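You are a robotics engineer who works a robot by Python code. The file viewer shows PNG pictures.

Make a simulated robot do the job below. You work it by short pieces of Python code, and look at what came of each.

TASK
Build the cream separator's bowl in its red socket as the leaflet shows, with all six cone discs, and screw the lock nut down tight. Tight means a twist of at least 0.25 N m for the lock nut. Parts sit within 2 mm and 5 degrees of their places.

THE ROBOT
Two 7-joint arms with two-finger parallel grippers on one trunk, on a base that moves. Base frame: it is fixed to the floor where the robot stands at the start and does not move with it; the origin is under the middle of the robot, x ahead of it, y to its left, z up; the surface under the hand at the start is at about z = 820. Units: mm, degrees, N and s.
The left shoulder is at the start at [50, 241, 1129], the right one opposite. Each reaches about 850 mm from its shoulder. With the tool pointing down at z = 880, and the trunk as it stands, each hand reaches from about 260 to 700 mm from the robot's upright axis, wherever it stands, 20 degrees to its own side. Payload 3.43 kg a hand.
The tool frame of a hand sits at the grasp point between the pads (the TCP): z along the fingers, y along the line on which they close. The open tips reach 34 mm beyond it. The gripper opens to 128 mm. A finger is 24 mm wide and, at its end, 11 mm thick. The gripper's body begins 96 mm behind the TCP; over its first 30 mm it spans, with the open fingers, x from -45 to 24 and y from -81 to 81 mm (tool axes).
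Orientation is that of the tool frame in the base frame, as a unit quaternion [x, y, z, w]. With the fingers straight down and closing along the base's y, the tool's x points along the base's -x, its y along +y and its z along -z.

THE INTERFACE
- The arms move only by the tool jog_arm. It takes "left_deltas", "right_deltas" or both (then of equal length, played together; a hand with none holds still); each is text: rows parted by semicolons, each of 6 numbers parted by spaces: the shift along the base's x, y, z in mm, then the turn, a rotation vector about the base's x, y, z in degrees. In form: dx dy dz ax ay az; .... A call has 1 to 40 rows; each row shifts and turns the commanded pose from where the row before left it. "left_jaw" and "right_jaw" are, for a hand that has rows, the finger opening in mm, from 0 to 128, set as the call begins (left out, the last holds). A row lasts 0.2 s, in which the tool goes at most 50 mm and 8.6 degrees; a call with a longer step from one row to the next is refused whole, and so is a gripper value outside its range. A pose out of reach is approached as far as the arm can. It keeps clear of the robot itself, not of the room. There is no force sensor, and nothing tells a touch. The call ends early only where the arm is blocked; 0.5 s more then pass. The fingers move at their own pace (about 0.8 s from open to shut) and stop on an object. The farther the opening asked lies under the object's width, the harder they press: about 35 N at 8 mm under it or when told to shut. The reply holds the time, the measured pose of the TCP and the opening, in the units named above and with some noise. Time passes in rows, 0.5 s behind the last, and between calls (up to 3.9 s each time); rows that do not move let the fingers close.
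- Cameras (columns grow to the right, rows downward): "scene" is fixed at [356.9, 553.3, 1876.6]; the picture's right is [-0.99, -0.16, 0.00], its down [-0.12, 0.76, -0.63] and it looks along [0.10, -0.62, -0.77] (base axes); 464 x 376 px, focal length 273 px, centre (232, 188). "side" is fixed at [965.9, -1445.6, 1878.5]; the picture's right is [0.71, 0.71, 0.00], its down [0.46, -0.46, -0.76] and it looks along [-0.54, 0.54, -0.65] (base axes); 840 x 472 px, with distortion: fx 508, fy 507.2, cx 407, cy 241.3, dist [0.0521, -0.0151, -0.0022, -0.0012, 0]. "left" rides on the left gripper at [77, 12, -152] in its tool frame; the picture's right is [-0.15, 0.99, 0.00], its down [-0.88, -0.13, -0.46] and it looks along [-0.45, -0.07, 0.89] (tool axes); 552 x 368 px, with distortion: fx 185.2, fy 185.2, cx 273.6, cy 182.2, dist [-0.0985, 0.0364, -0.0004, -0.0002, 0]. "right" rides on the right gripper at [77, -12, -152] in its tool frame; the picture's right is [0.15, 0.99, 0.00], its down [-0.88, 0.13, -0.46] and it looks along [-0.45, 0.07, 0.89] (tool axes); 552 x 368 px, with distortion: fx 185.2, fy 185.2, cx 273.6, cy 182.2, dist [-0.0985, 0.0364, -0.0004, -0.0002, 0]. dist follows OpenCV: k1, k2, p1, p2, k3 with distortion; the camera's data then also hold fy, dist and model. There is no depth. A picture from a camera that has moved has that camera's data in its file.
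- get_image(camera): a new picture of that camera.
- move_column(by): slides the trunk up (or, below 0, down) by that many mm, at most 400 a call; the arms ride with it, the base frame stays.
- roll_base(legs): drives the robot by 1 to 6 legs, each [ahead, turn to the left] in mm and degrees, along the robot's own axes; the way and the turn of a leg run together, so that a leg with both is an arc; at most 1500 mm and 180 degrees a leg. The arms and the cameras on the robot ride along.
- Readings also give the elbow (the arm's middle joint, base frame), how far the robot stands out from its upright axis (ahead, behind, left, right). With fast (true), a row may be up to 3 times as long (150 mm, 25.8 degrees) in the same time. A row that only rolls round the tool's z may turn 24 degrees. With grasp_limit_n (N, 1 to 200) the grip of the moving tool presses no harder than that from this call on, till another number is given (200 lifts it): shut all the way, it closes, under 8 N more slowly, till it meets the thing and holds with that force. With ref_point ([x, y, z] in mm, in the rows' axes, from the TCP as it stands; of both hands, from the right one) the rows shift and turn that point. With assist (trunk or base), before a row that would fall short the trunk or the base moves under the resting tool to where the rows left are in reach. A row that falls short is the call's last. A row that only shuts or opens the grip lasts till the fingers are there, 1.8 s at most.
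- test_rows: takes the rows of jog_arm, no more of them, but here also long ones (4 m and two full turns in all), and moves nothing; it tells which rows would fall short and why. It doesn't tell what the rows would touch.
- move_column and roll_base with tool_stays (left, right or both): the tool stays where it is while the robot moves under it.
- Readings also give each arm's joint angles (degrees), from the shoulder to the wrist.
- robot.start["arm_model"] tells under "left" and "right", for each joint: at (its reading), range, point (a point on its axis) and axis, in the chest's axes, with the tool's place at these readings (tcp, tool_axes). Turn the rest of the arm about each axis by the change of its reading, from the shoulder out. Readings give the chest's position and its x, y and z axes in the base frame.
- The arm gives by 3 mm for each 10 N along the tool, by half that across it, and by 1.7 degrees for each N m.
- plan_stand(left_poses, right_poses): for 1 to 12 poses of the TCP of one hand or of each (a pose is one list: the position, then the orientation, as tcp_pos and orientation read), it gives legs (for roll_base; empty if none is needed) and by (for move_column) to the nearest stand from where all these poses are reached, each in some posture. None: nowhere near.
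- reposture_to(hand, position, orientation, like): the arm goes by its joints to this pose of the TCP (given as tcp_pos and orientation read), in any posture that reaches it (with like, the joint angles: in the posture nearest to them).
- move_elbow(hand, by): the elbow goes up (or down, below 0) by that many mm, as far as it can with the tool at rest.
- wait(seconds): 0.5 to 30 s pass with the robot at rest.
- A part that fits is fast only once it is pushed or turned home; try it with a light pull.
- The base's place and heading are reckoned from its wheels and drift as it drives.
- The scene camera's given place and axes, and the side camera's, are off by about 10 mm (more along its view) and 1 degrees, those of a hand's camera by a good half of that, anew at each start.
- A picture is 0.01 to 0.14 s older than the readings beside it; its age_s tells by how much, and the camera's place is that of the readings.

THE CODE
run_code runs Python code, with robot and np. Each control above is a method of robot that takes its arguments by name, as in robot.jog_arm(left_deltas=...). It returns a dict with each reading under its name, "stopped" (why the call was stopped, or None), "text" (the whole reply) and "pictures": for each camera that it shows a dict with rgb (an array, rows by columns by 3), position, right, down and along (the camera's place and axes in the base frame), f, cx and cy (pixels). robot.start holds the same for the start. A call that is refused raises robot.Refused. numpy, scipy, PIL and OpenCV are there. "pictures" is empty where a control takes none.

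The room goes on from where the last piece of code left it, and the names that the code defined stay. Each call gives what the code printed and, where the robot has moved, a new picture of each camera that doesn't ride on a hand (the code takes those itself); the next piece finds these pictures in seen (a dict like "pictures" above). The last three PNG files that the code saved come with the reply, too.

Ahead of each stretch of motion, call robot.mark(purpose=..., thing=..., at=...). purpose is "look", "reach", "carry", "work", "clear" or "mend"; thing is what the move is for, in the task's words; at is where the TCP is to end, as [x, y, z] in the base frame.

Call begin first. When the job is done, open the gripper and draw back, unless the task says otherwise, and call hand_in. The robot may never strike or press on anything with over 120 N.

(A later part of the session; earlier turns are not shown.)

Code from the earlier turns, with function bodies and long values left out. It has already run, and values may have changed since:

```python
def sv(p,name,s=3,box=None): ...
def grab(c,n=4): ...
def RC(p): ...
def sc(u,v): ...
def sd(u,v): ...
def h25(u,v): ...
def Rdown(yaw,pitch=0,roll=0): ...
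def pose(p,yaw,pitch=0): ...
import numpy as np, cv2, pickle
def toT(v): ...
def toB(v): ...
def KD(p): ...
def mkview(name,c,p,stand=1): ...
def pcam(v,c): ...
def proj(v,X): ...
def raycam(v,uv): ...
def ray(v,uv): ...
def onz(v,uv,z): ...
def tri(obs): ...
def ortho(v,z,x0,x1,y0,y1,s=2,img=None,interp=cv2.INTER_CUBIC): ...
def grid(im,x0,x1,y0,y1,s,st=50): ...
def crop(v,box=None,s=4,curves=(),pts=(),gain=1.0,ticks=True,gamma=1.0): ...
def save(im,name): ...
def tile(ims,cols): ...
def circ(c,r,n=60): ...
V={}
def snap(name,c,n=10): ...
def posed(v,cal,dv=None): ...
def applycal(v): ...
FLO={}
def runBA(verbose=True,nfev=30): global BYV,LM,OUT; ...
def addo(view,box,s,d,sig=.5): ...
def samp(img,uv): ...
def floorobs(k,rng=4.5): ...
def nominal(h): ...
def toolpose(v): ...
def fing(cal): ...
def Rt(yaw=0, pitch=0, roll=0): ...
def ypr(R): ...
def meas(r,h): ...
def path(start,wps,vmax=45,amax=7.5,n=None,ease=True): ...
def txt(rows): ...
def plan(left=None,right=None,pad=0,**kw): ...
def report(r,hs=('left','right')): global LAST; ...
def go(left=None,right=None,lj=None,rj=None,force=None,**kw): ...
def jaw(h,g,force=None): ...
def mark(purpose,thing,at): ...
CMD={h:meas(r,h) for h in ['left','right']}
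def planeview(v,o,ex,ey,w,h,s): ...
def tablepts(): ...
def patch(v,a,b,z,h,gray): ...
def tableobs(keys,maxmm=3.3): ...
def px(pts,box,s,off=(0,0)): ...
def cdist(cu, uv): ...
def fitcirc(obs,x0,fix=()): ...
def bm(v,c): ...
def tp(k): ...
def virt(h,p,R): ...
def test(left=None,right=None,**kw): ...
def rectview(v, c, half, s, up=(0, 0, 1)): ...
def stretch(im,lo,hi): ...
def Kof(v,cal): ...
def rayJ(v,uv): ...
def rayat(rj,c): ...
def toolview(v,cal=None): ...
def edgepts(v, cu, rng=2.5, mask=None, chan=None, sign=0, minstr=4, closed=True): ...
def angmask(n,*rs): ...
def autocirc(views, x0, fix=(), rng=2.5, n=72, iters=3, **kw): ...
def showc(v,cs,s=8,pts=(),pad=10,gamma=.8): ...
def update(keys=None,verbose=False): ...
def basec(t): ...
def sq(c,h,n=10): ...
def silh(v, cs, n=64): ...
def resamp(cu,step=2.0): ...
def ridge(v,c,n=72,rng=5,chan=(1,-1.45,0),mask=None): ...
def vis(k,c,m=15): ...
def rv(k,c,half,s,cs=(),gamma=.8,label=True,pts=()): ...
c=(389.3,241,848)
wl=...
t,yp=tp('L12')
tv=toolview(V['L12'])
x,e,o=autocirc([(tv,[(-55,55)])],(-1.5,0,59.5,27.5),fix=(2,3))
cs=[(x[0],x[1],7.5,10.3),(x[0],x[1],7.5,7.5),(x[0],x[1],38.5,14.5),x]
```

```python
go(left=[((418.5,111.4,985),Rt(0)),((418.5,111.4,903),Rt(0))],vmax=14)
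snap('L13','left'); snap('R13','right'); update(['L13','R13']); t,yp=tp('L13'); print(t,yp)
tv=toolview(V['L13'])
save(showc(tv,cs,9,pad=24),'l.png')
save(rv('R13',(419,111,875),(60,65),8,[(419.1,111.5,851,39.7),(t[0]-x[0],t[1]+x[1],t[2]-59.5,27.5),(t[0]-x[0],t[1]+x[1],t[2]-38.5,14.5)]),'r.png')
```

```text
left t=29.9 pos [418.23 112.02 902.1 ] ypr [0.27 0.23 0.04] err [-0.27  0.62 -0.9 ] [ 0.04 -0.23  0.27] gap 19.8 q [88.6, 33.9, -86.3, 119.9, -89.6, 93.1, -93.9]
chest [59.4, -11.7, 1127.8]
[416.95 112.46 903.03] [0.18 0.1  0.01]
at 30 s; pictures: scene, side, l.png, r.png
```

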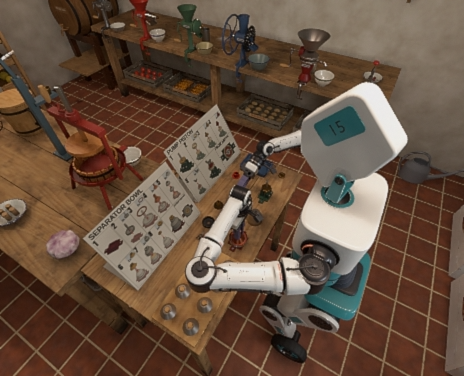

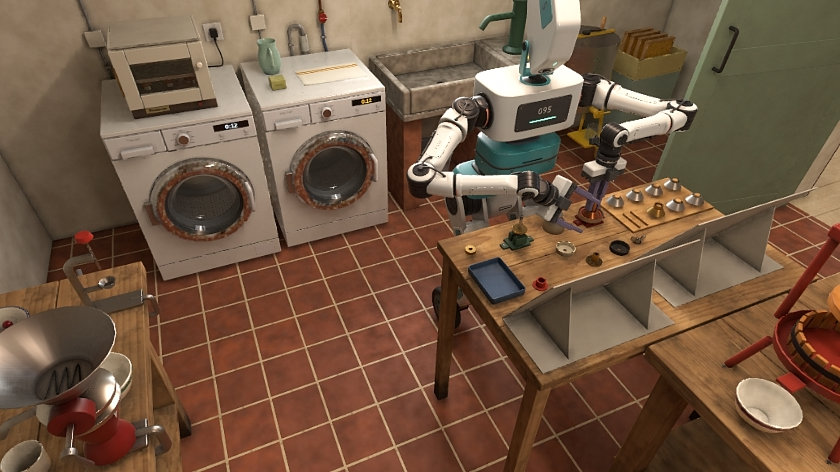

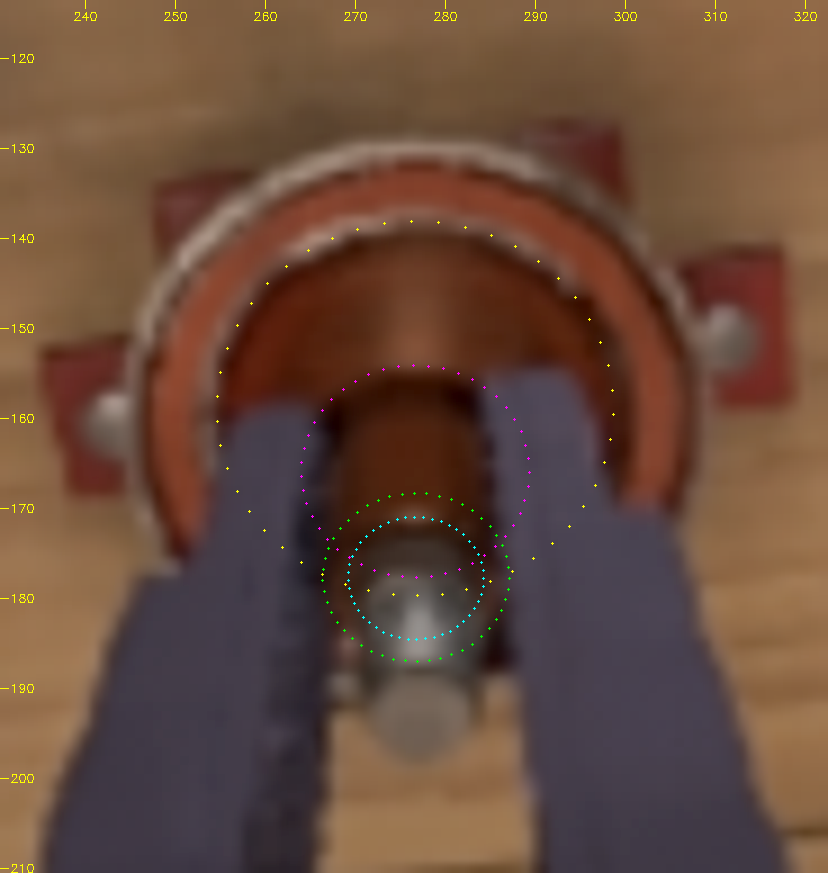

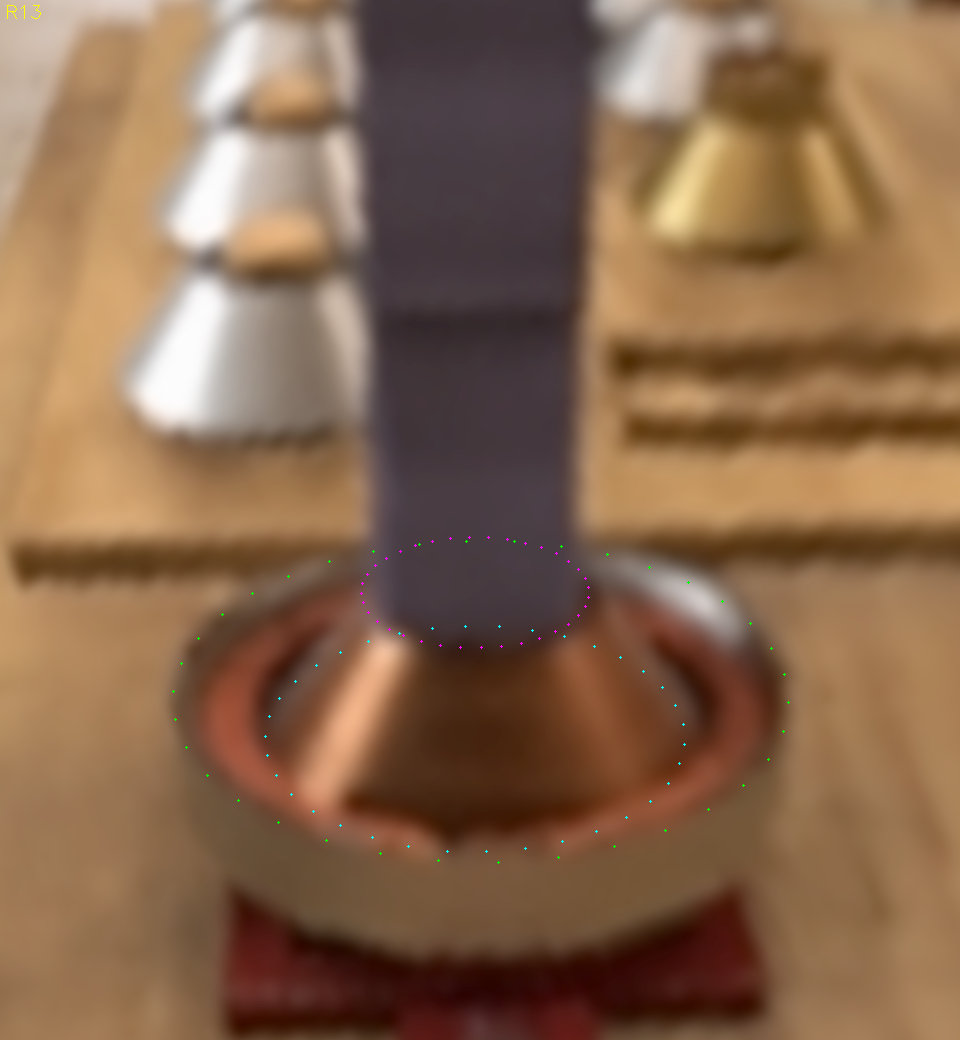

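```python
def facing(v,c,half=70):
    a=np.degrees(np.arctan2(v['t'][1]-c[1],v['t'][0]-c[0])); return [(a-half,a+half)]
def fitdisc(c,ks,z=839,r=28.3,fix=()):
    vs=[]
    for k in ks:
        v=V[k]
        if not vis(k,(c[0],c[1],845),25): continue
        ang=np.degrees(np.arctan2(np.hypot(*(v['t'][:2]-c[:2])),v['t'][2]-z))
        vs.append((v,None if ang<22 else facing(v,c,95)))
    x,e,o=autocirc(vs,(c[0],c[1],z,r),fix=fix,rng=2.2)
    return x,e,o
DISC={}
KS={'peg1':['L8','L9','L10','R4','R5','R7','R6','L12','R11'],'peg2':['L8','L9','L10','R4','R5','R7','L12','L1'],'peg3':['L8','L9','L10','R4','R5','L12','L1','R1'],'peg4':['L8','L9','L12','R4','R5','L1'],
 'peg5':['L8','L9','L10','L11','R4','R5','L12','R1','L1'],'peg6':['L8','L9','L10','L11','R4','R5','L12','R1','L1'],'peg7':['L3','L9','L10','L11','R4','R5','L12','R1','R7']}
ims=[]
for n,ks in KS.items():
    x,e,o=fitdisc(LM[n][:2],ks); DISC[n]=x; print(n,x,round(e,2),[(v['name'],len(p)) for v,p in o],LM[n])
    for k in ['L8','L11','L12']:
        ims.append(rv(k,(x[0],x[1],848),(36,36),3,[x]))
save(tile(ims,6),'o1.png')
x=DISC['peg1']
print(autocirc([(V['L8'],None)],(x[0],x[1],860,16),fix=(2,),rng=2)[:2],autocirc([(V['L8'],None)],(x[0],x[1],860,11.7),fix=(2,),rng=1.2)[:2])
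```

```text
peg1 [389.73 242.31 839.23  28.93] 0.24 [('L8', 72), ('L9', 38), ('L10', 38), ('R4', 38), ('R5', 38), ('R7', 36), ('R6', 38), ('L12', 38), ('R11', 33)] [388.49 241.36 862.25]
peg2 [389.95 327.49 838.99  28.98] 0.27 [('L8', 31), ('L9', 38), ('L10', 37), ('R4', 37), ('R5', 32), ('R7', 38), ('L12', 35), ('L1', 38)] [388.9  327.64 861.1 ]
peg3 [390.12 412.04 839.65  28.95] 0.36 [('L8', 30), ('R4', 36), ('R5', 32), ('L12', 38), ('L1', 37), ('R1', 35)] [389.16 412.66 861.78]
peg4 [390.02 496.99 839.5   28.91] 0.22 [('L12', 37), ('R4', 37), ('R5', 35), ('L1', 35)] [389.1  496.86 861.97]
peg5 [490.16 412.26 839.14  28.97] 0.27 [('L8', 38), ('L9', 38), ('L10', 38), ('L11', 35), ('R4', 37), ('R5', 37), ('L12', 35), ('R1', 37), ('L1', 27)] [488.43 411.94 862.43]
peg6 [490.18 496.68 839.39  28.78] 0.29 [('R4', 34), ('R5', 33), ('L12', 38), ('R1', 38), ('L1', 36)] [489.36 496.18 862.45]
peg7 [489.84 327.16 839.17  28.95] 0.3 [('L3', 35), ('L9', 32), ('L10', 35), ('L11', 72), ('R4', 37), ('R5', 35), ('L12', 35), ('R1', 34), ('R7', 34)] [489.27 327.12 865.24]
(array([389.81, 242.29, 860.  ,  15.5 ]), np.float64(0.16958644212504123)) (array([389.66, 242.26, 860.  ,  10.83]), np.float64(0.12358902974443534))
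at 30 s; pictures: o1.png
```

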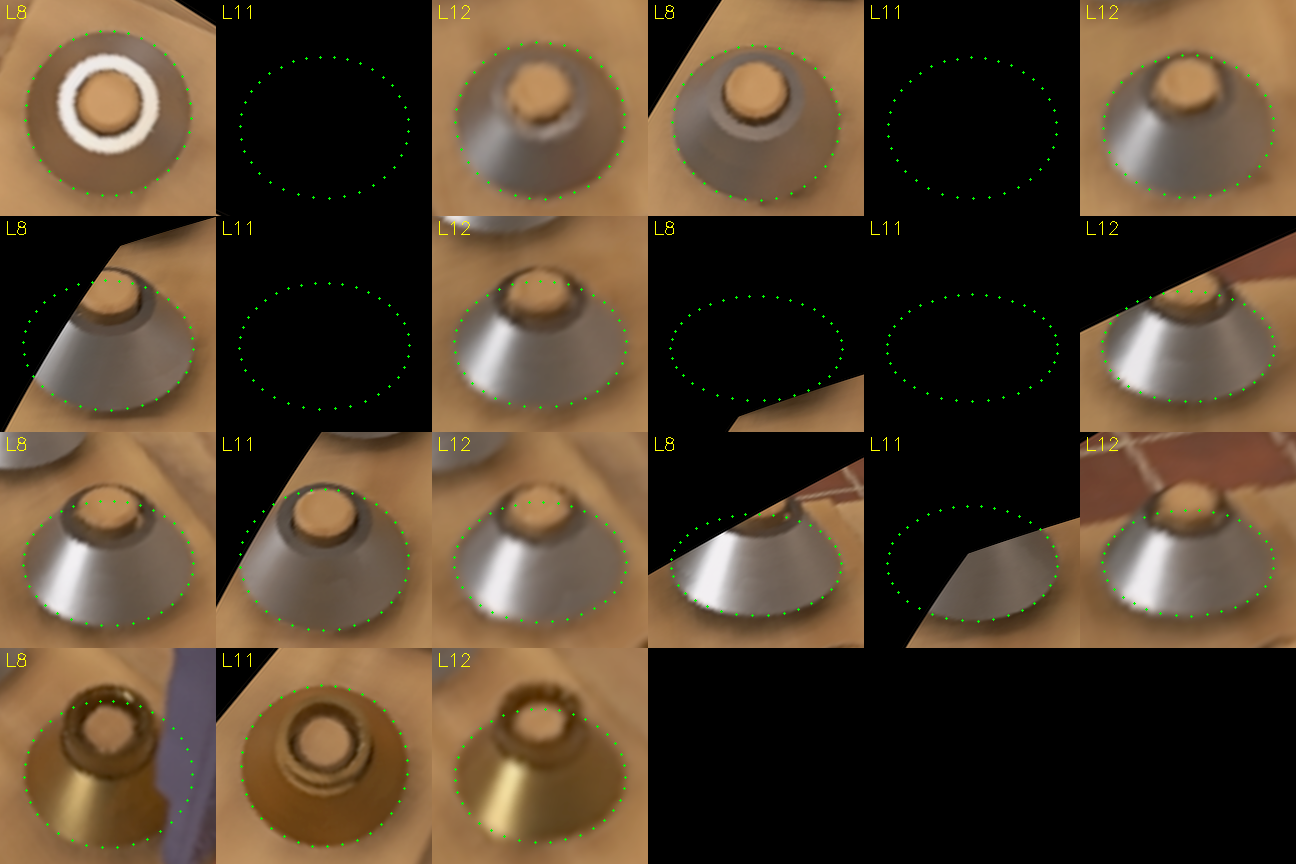

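```python
OFF=np.array([-1.4,0.8,0.0])
d=DISC['peg1']; g=np.array([d[0],d[1],869.0])-OFF
wl=[((418.5,111.4,948),Rt(0)),((410,135,968),Rt(0)),((g[0]+2,g[1]-12,940),Rt(0)),((g[0],g[1],900),Rt(0)),(g,Rt(0))]
t=test(left=wl,vmax=42)
if 'every row' in t:
    mark("clear","distributor",(418.5,111.4,948))
    jaw('left',40)
    mark("reach","cone disc 1",g)
    go(left=wl,lj=70,vmax=42)
    snap('L14','left'); snap('R14','right'); update(['L14','R14']); t,yp=tp('L14'); print(t,yp,t-g)
    tv=toolview(V['L14'])
    x,e,o=autocirc([(tv,[(-60,60),(150,210)])],(0,0,t[2]-839.2,29),fix=(2,)); print(x,e)
    cs=[(x[0],x[1],x[2]-21,15.5),(x[0],x[1],x[2]-21,11),x]
    save(showc(tv,cs,10,pad=22),'l.png')
    save(rv('R14',(419,111,875),(60,65),8,[(419.1,111.7,851,39.7),(419.1,111.7,895.5,10.2),(419.1,111.7,864.5,14.5),(419.1,111.7,925,5)]),'r.png')
```

```text
every row is in reach
left t=30.6 pos [418.27 111.93 902.1 ] ypr [0.27 0.23 0.04] err [-0.23  0.53 -0.9 ] [ 0.04 -0.23  0.27] gap 39.5 q [88.7, 33.9, -86.3, 119.9, -89.6, 93.1, -93.9]
chest [59.5, -11.7, 1127.7]
left t=32.4 pos [389.53 240.36 867.6 ] ypr [ 0.02 -0.25  0.07] err [-1.6  -1.15 -1.4 ] [0.07 0.25 0.02] gap 69.7 q [80.4, 62.0, -85.4, 132.2, -95.7, 90.1, -110.0]
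chest [59.1, -10.3, 1130.7]
[388.85 242.24 868.17] [ 0.02 -0.2  -0.13] [-2.28  0.74 -0.83]
[-0.89 -0.02 28.97 29.03] 0.1739669195359115
at 32 s; pictures: scene, side, l.png, r.png
```

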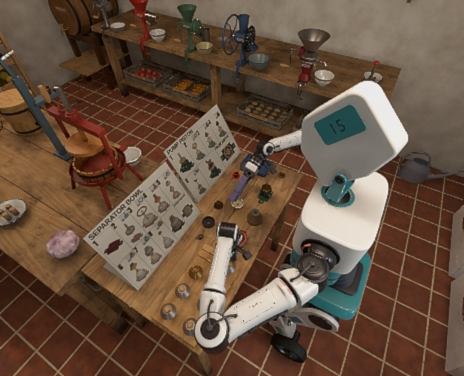

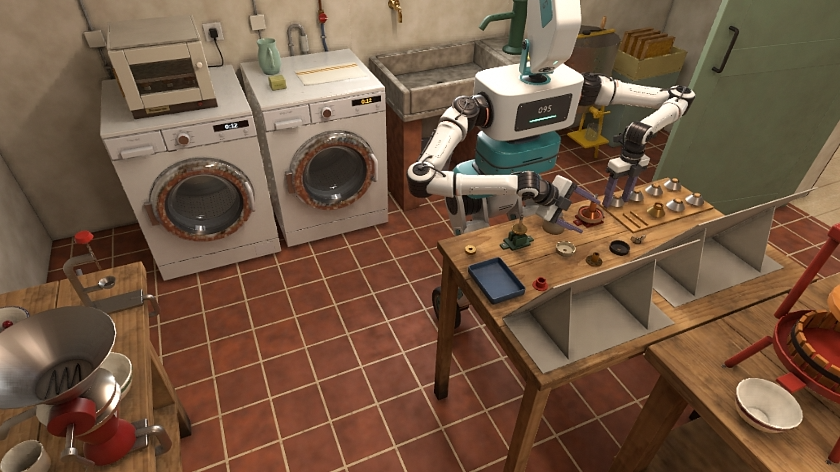

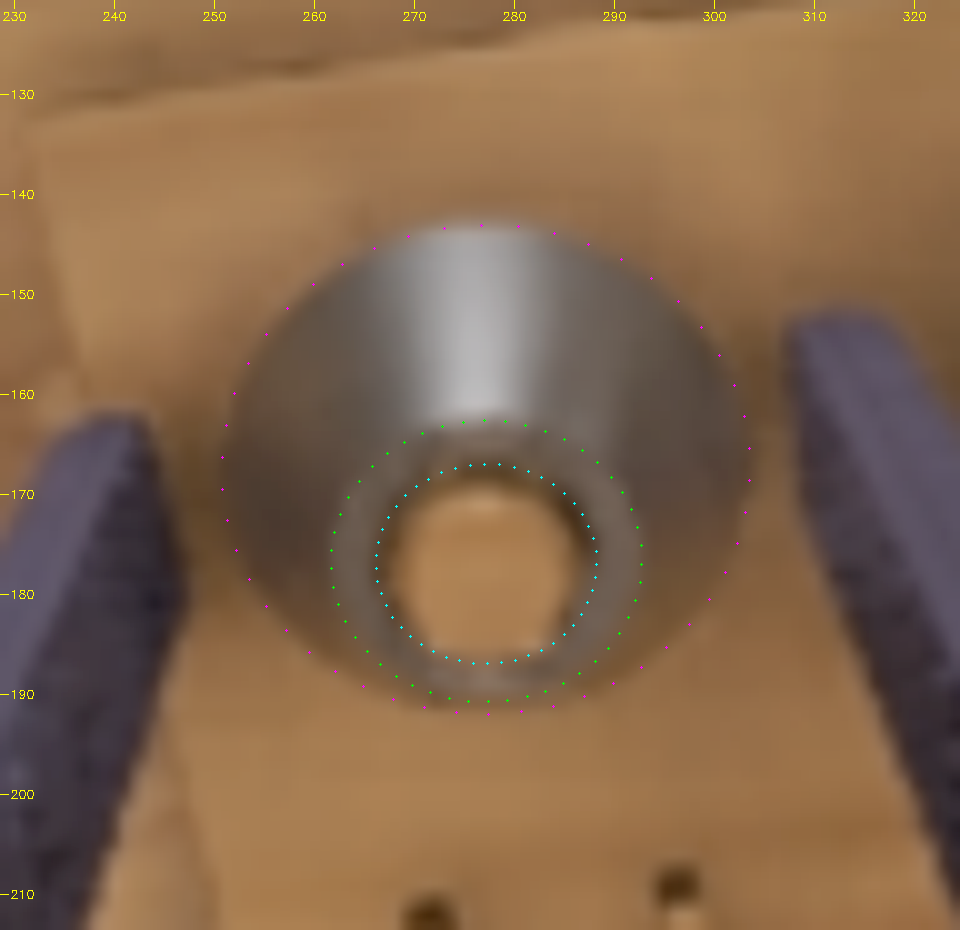

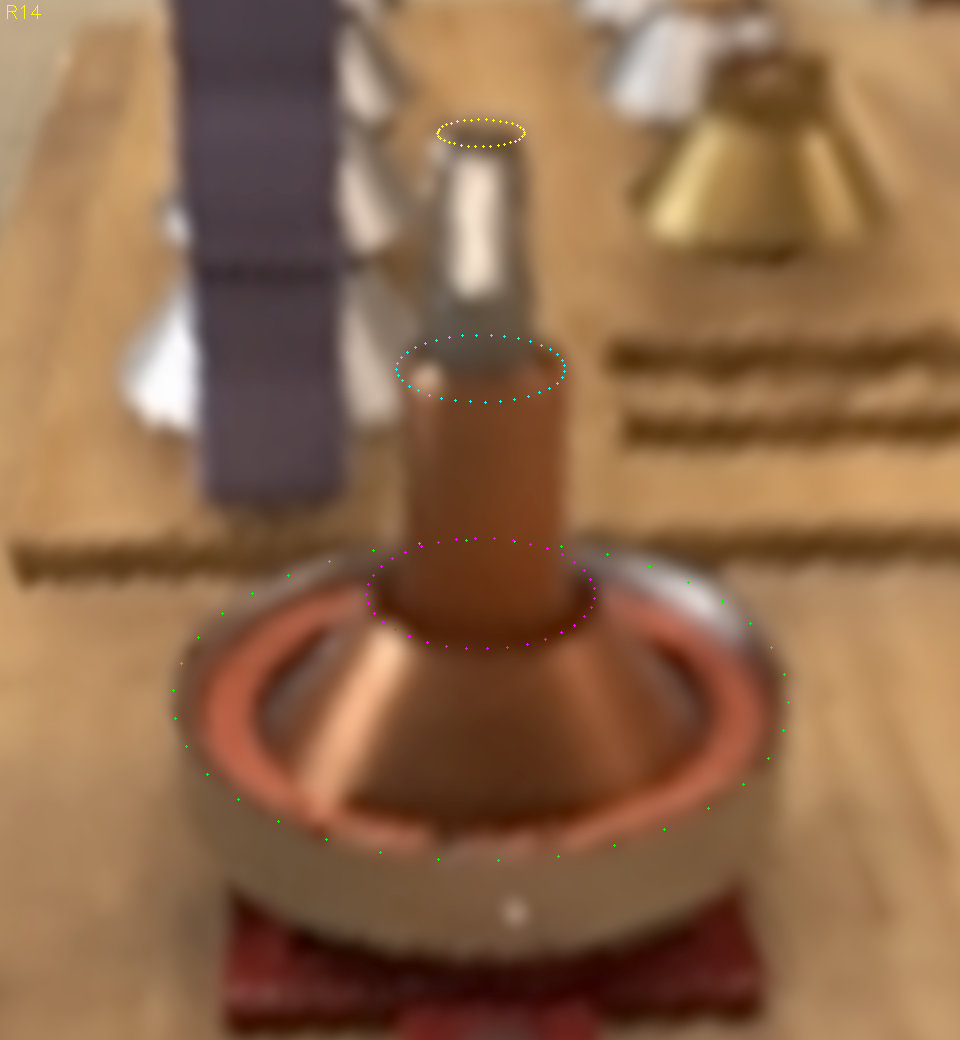

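```python
def inhand(k,z=29.3):
    tv=toolview(V[k]); x,e,o=autocirc([(tv,[(-55,55),(150,210)])],(-.5,-.3,z,29),fix=(2,3),rng=2.5); return x,e,o
jaw('left',0,force=12)
snap('L14b','left'); x,e,o=inhand('L14b',29); print('in hand',x,e)
NECK=np.array([419.7,111.8])
h=np.array([NECK[0]+x[0]+1.6,NECK[1]-x[1]-.9,912])
mark("carry","cone disc 1",(h[0],h[1],887))
go(left=[((g[0],g[1],900),Rt(0)),((g[0]+12,g[1]-60,965),Rt(0)),((h[0],h[1]+3,970),Rt(0)),((h[0],h[1],945),Rt(0)),(h,Rt(0))],vmax=38)
snap('L15','left'); snap('R15','right'); update(['L15','R15']); t,yp=tp('L15'); print(t,yp,t-h)
x,e,o=inhand('L15',29); print('in hand',x,e)
c=np.array([t[0]-x[0],t[1]+x[1]]); print('disc',c)
cs=[(c[0],c[1],t[2]-8,15.5),(c[0],c[1],t[2]-8,11),(c[0],c[1],t[2]-29,29),(419.1,111.7,925,5)]
save(showc(V['L15'],cs,12,pad=12,gamma=.7),'l.png')
save(rv('R15',(419,111,880),(50,55),9,cs[:3]),'r.png')
```

```text
left t=33.8 pos [389.72 240.43 867.8 ] ypr [ 0.02 -0.25  0.07] err [-1.41 -1.07 -1.2 ] [0.07 0.25 0.02] gap 57.0 q [80.4, 62.0, -85.3, 132.2, -95.7, 90.1, -110.1]
chest [59.1, -10.3, 1130.7]
in hand [-0.63 -0.73 29.   29.  ] 0.15314013997560635
left t=35.8 pos [420.16 110.62 909.8 ] ypr [ 0.02 -0.25  0.07] err [-0.5 -1.  -2.2] [0.07 0.25 0.02] gap 57.0 q [89.7, 33.6, -85.8, 119.0, -88.0, 93.6, -94.5]
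chest [59.0, -10.5, 1128.2]
[419.23 111.35 910.78] [ 0.01 -0.22 -0.08] [-1.43 -0.27 -1.22]
in hand [-0.51 -0.67 29.   29.  ] 0.47821084125166324
disc [419.75 110.68]
at 36 s; pictures: scene, side, l.png, r.png
```

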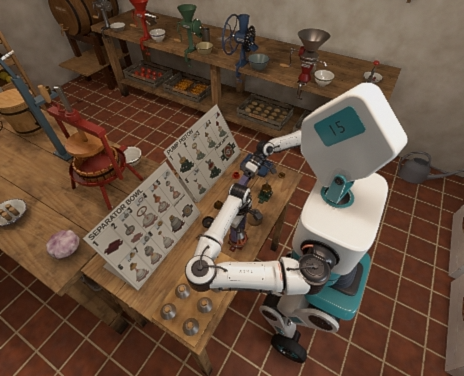

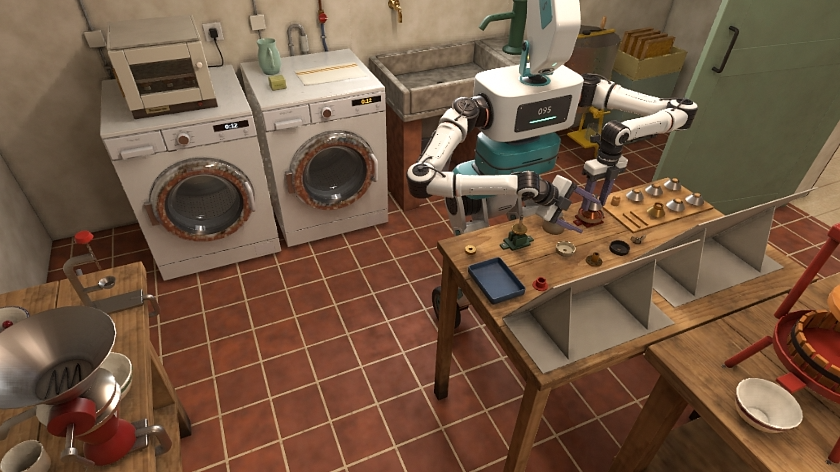

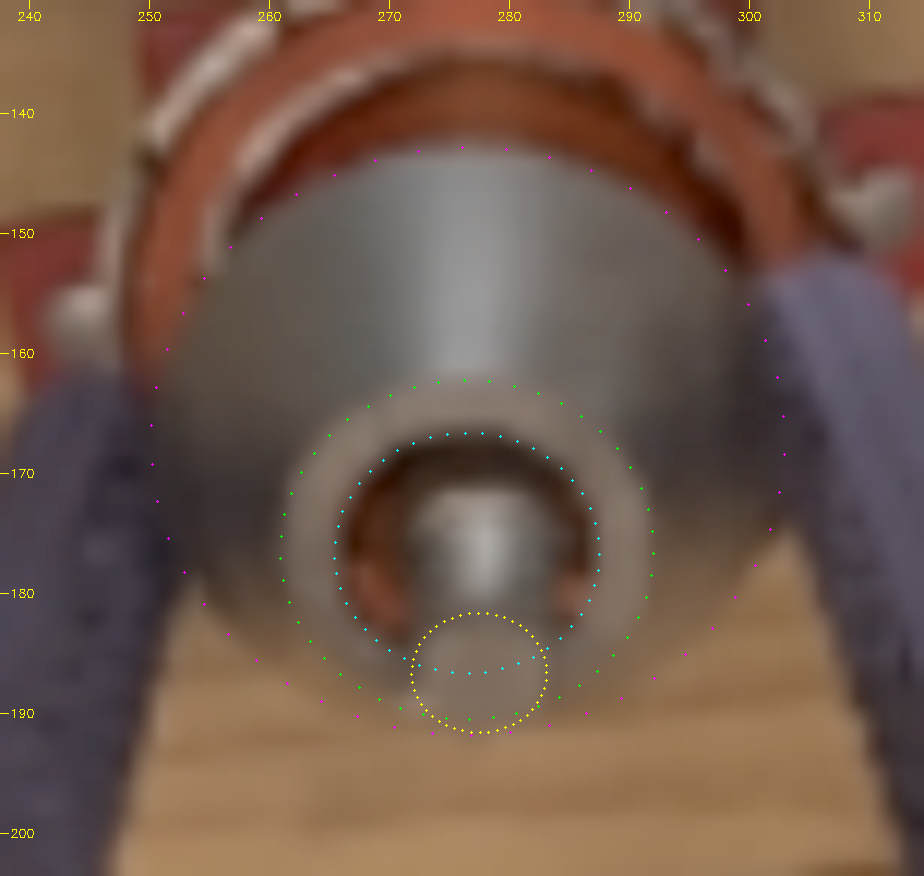

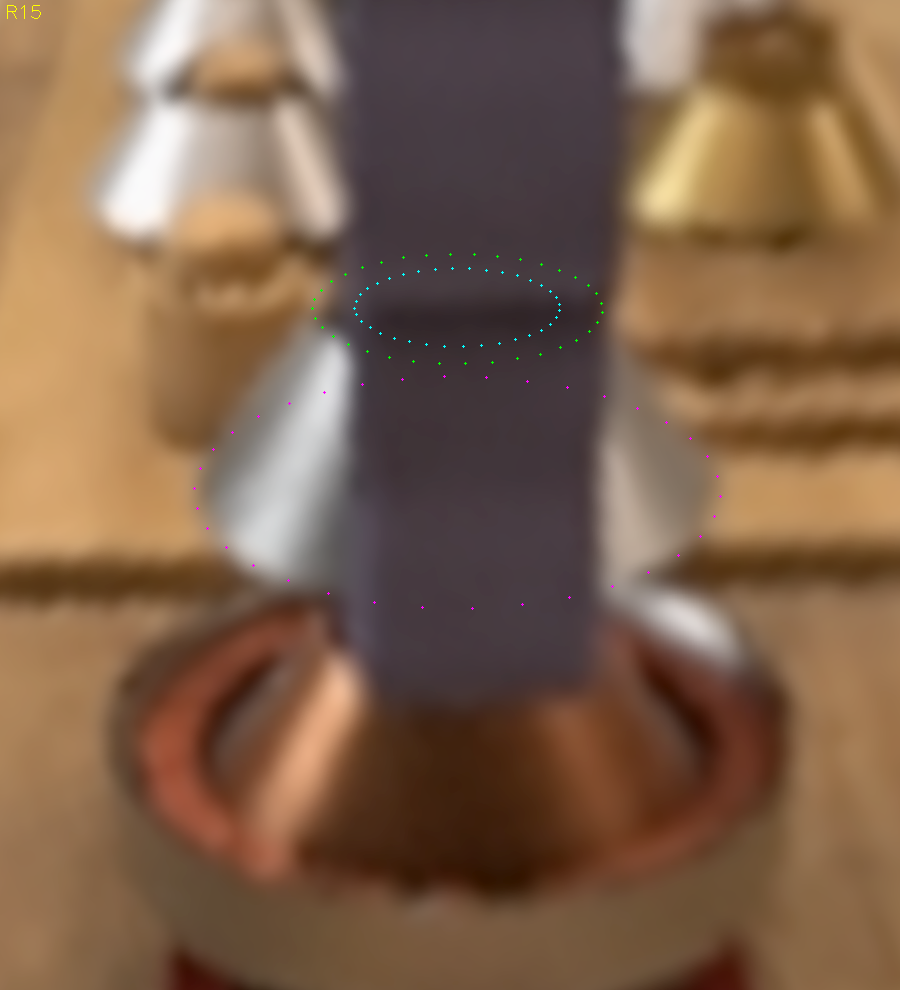

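```python
def rows_go(hand,pts,**kw):
    # one row per listed point, orientation kept
    p=CMD[hand][0]; rows=[]
    for q in pts: q=np.array(q,float); rows.append(np.r_[toB(q-p),0,0,0]); p=q
    r=robot.jog_arm(**{hand+'_deltas':txt(rows)},**kw); CMD[hand]=(p,CMD[hand][1]); report(r,[hand]); return r
h2=h+[0,1.1,0]
rows_go('left',[(h2[0],h2[1],z) for z in (910,904,896,887.5)])
snap('L16','left'); snap('R16','right'); update(['L16','R16']); t,yp=tp('L16'); print(t,yp,t-CMD['left'][0])
x,e,o=inhand('L16',29); print('in hand',x,e)
c=np.array([t[0]-x[0],t[1]+x[1]]); print('disc',c)
cs=[(c[0],c[1],t[2]-8,15.5),(c[0],c[1],t[2]-8,11),(c[0],c[1],t[2]-29,29),(419.1,111.7,925,5),(419.7,111.8,895.5,10.2)]
save(showc(V['L16'],cs,12,pad=12,gamma=.7),'l.png')
save(rv('R16',(419,111,880),(50,55),9,cs[:3]),'r.png')
```

```text
left t=37.1 pos [420.5 113.1 887.5] ypr [ 0.02 -0.25  0.07] err [-0.17  0.38  0.  ] [0.07 0.25 0.02] gap 57.0 q [87.3, 34.2, -87.6, 119.5, -91.4, 91.7, -94.8]
chest [58.9, -10.5, 1128.2]
[419.08 113.41 888.08] [ 0.02 -0.17 -0.12] [-1.59  0.69  0.58]
in hand [ 0.37 -1.54 29.   29.  ] 1.1251260144001805
disc [418.71 111.87]
at 37 s; pictures: scene, side, l.png, r.png
```

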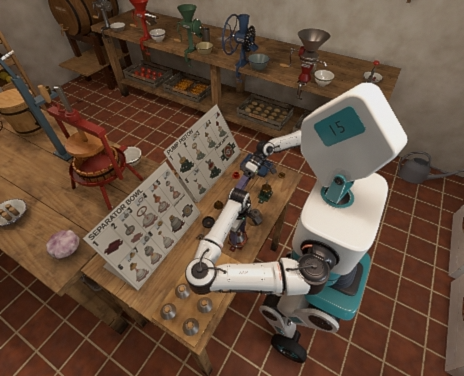

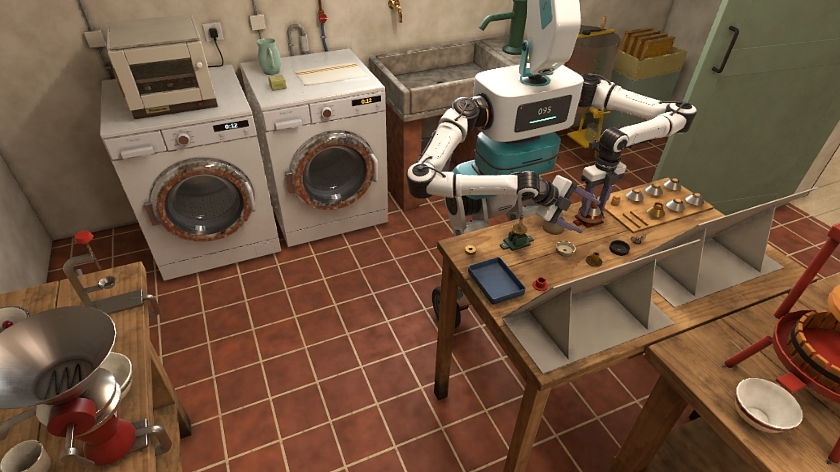

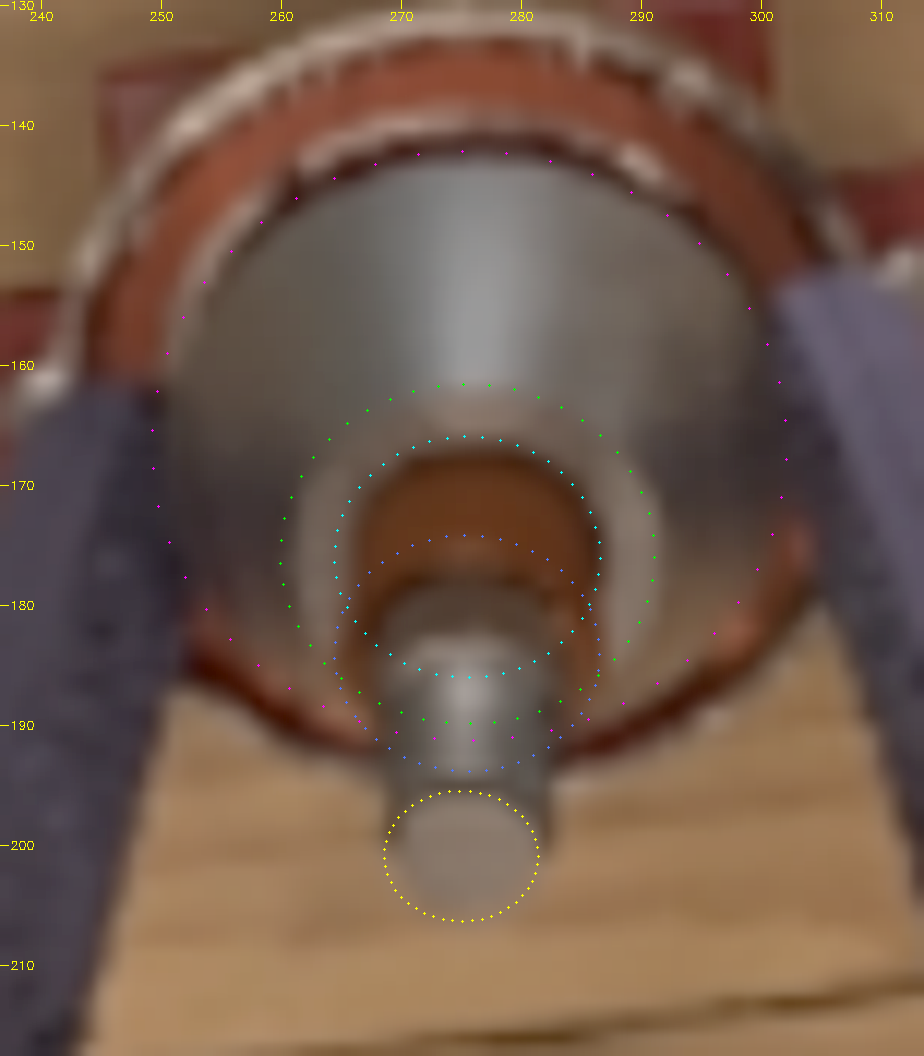

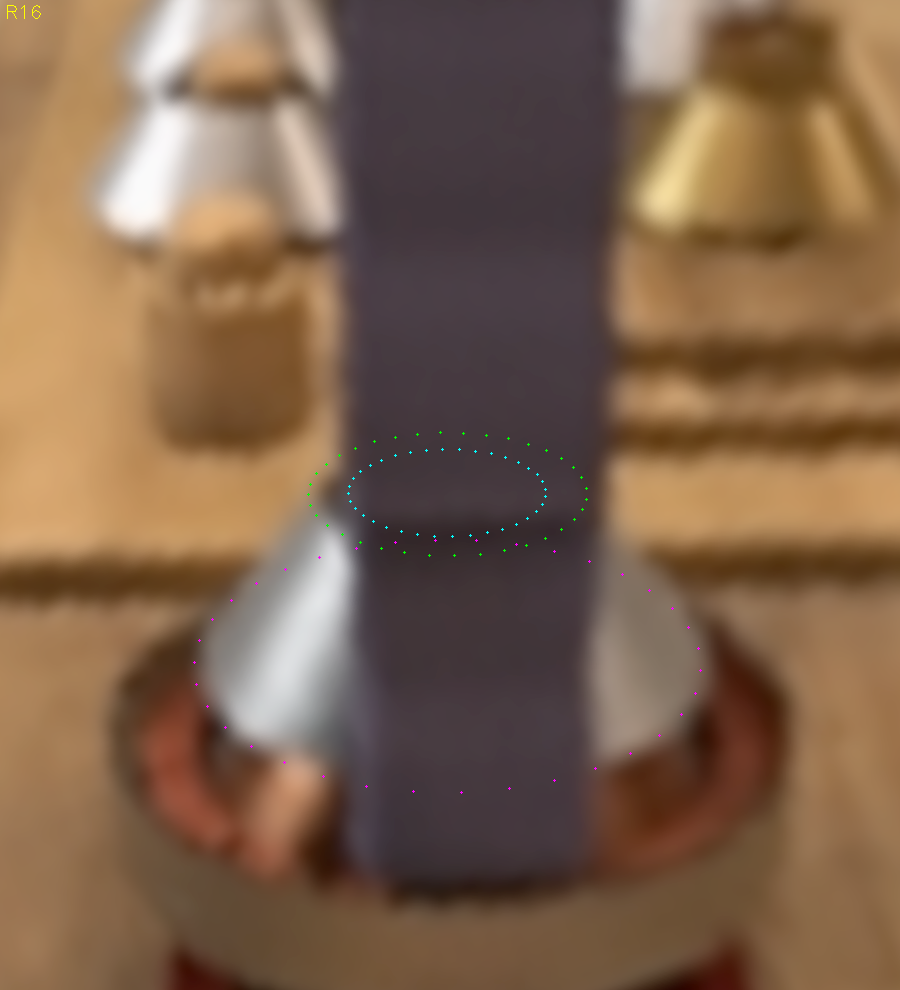

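```python
mark("clear","cone disc 1",(h2[0],h2[1],950))
jaw('left',70)
snap('L17','left'); snap('R17','right'); update(['L17','R17']); t,yp=tp('L17'); print(t,yp,t-CMD['left'][0])
def stackcs(z): return [(419.5,111.9,z+21,15.5),(419.5,111.9,z,29)]
save(showc(V['L17'],stackcs(846),12,pad=16,gamma=.7),'l.png')
save(rv('R17',(419,111,870),(50,45),10,stackcs(846)),'r.png')
```

```text
left t=37.6 pos [420.59 113.14 887.4 ] ypr [ 0.02 -0.25  0.07] err [-0.08  0.41 -0.1 ] [0.07 0.25 0.02] gap 70.0 q [87.2, 34.2, -87.6, 119.5, -91.4, 91.7, -94.8]
chest [59.0, -10.5, 1128.2]
[419.17 113.46 887.96] [ 0.03 -0.16 -0.12] [-1.5   0.74  0.46]
at 38 s; pictures: scene, side, l.png, r.png
```

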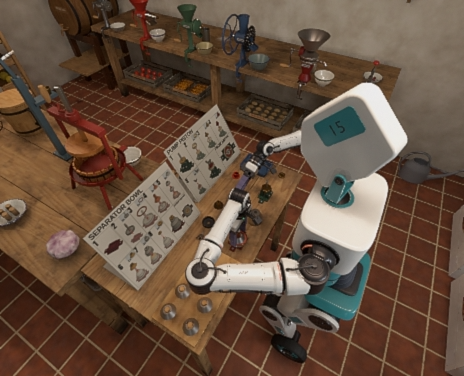

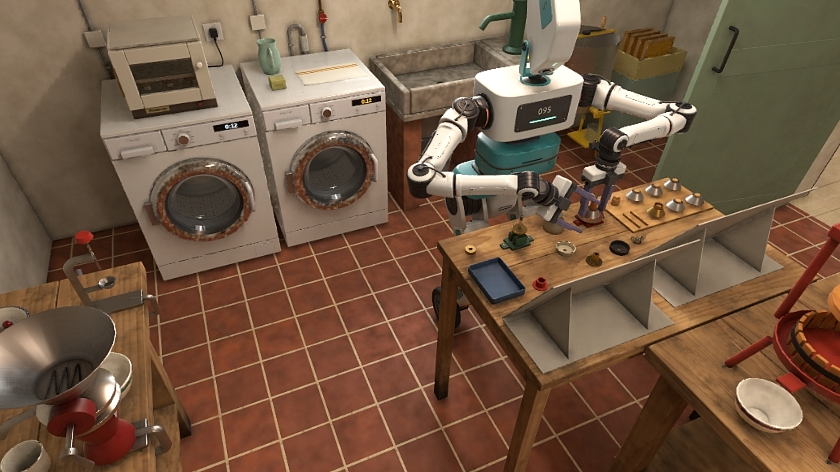

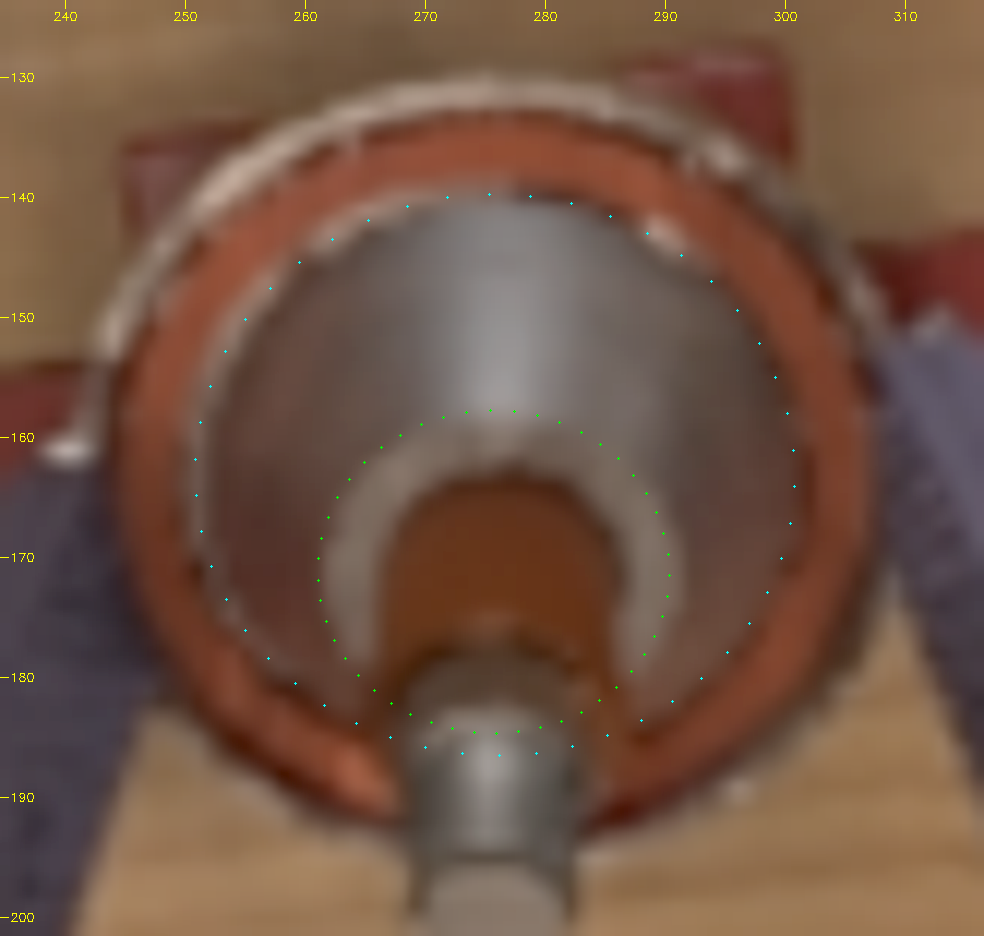

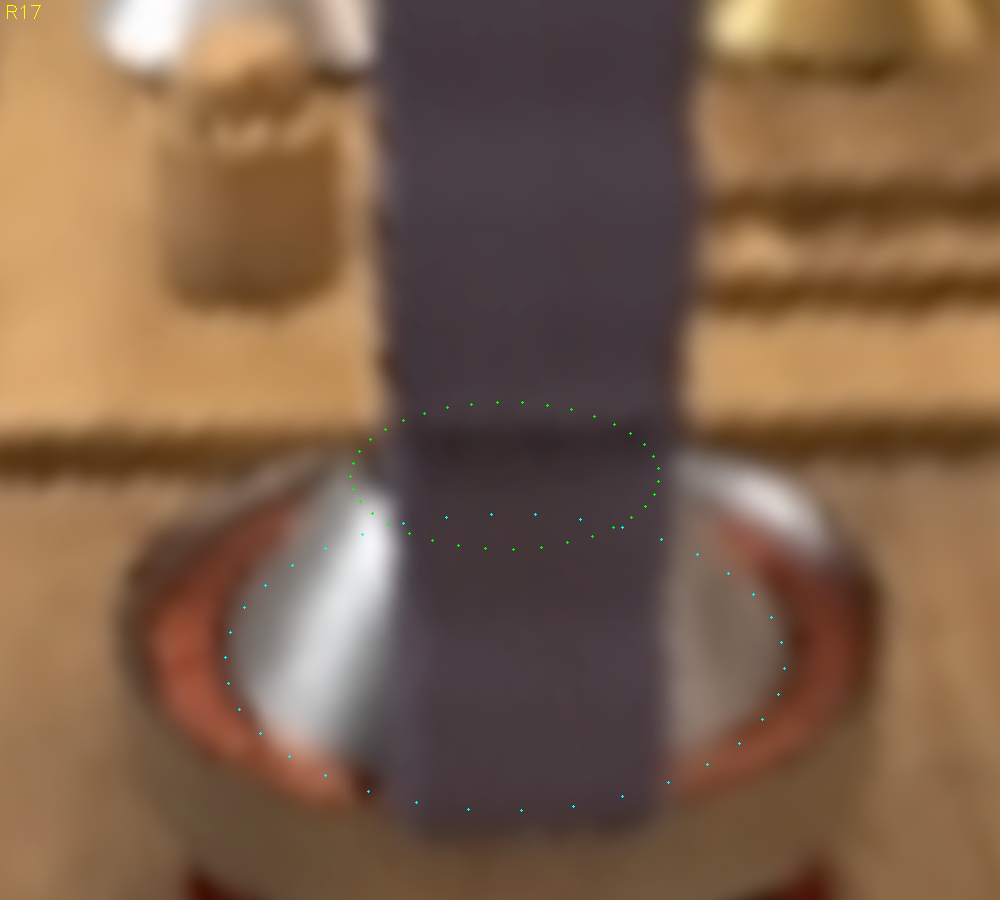

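```python
CNT=[17]
def look(upd=True):
    CNT[0]+=1; a,b='L%d'%CNT[0],'R%d'%CNT[0]; snap(a,'left'); snap(b,'right')
    if upd: update([a,b])
    return a,b
def prune():
    # keep the adjustment small: drop repeated side views
    rs=[k for k in V if k[0]=='R' and k[1:].isdigit() and int(k[1:])>8]
    for k in rs[:-1]:
        OLD[k]=V.pop(k); FLO.pop(k,None)
    for k in [k for k in V if k.endswith('b')]: OLD[k]=V.pop(k)
OLD={}
OFF=np.array([-1.6,0.7,0.0])
def reach_disc(n,label):
    d=DISC[n]; g=np.array([d[0],d[1],869.0])-OFF+[0,0,.3]; p=CMD['left'][0]
    u=g[:2]-p[:2]; u/=np.linalg.norm(u)
    wl=[((p[0],p[1],946),Rt(0)),((*(p[:2]+u*25),968),Rt(0)),((*(g[:2]-u*14),935),Rt(0)),((g[0],g[1],897),Rt(0)),(g,Rt(0))]
    o=plan(left=wl,vmax=42); t=robot.test_rows(left_deltas=txt(o['left']))['text']; assert 'every row' in t,t
    mark("reach",label,g); go(left=wl,lj=70,vmax=42)
    prune(); a,b=look(); t,yp=tp(a); print('tool',t,yp,t-g)
    tv=toolview(V[a]); x,e,o=autocirc([(tv,[(-60,60),(150,210)])],(0,0,t[2]-839.2,29),fix=(2,)); print('disc in tool',x,e)
    return a,b,x,e
def carry_disc(x0,label,zend,top=970):
    g=CMD['left'][0]; jaw('left',0,force=12)
    snap('Lhb','left'); x,e,o=inhand('Lhb',x0[2]); print('in hand',x,e)
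    assert 55.5<LAST['left_finger_gap']<59 and e<.5
    h=np.array([NECK[0]+x[0]-OFF[0],NECK[1]-x[1]-OFF[1],895.5+6.5+x[2]-21+1])
    u=h[:2]-g[:2]; u/=np.linalg.norm(u)
    mark("carry",label,(h[0],h[1],zend))
    wl=[((g[0],g[1],900),Rt(0)),((*(h[:2]-u*70),top-4),Rt(0)),((*(h[:2]-u*3),top),Rt(0)),((h[0],h[1],top-22),Rt(0))]
    rows=np.r_[path(CMD['left'],wl,vmax=38)]
    zs=[top-22,top-42,h[2]+6,h[2]+1,h[2]]
    rows=np.r_[rows,[[0,0,b_-a_,0,0,0] for a_,b_ in zip(zs,zs[1:])]]
    r=robot.jog_arm(left_deltas=txt(rows)); CMD['left']=(h,Rt(0)); report(r,['left'])
    prune(); a,b=look(); t,yp=tp(a); print('tool',t,yp,t-h)
    R_,t_=toolpose(V[a]); c=t_+R_@np.array([x[0],x[1],x[2]-21]); print('hole',c,'miss',c[:2]-NECK)
    cs=[(c[0],c[1],c[2],15.5),(c[0],c[1],c[2],11),(c[0],c[1],c[2]-21,29),(419.1,111.9,925,5)]
    save(tile([showc(V[a],cs,11,pad=12,gamma=.7),rv(b,(419,111,880),(45,50),8,cs[:3])],2),'l.png')
    return x,c
NECK=np.array([419.6,111.9])
a,b,x,e=reach_disc('peg2','cone disc 2')
save(rv(b,(419,111,875),(50,55),8,stackcs(846.5)),'r.png')
if abs(x[0])<2.5 and abs(x[1])<1.5 and e<.5: xh,c=carry_disc(x,'cone disc 2',887)
```

```text
left t=40.1 pos [391.24 326.06 868.6 ] ypr [ 0.02 -0.25  0.07] err [-0.31 -0.73 -0.7 ] [0.07 0.25 0.02] gap 70.0 q [78.5, 77.7, -83.0, 129.9, -94.3, 88.3, -127.9]
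chest [59.0, -10.6, 1130.2]
tool [390.24 327.01 869.54] [-0.02 -0.22 -0.15] [-1.31  0.22  0.24]
disc in tool [ 0.09  0.15 30.34 28.88] 0.2099360968742138
left t=41.6 pos [391.33 326.1  868.5 ] ypr [ 0.02 -0.25  0.07] err [-0.22 -0.69 -0.8 ] [0.07 0.25 0.02] gap 57.3 q [78.5, 77.7, -83.0, 129.9, -94.4, 88.3, -127.9]
chest [59.1, -10.6, 1130.2]
in hand [ 0.13 -0.79 30.34 29.  ] 0.12720155687742954
left t=44.5 pos [420.5  110.86 911.9 ] ypr [ 0.02 -0.25  0.07] err [-0.82 -1.14 -0.44] [0.07 0.25 0.02] gap 56.7 q [89.9, 33.8, -85.6, 119.0, -87.8, 93.7, -94.7]
chest [58.8, -11.2, 1126.5]
tool [419.88 112.14 912.89] [-0.01 -0.15 -0.14] [-1.45  0.14  0.55]
hole [419.73 111.32 903.55] miss [ 0.13 -0.58]
at 45 s; pictures: scene, side, r.png, l.png
```

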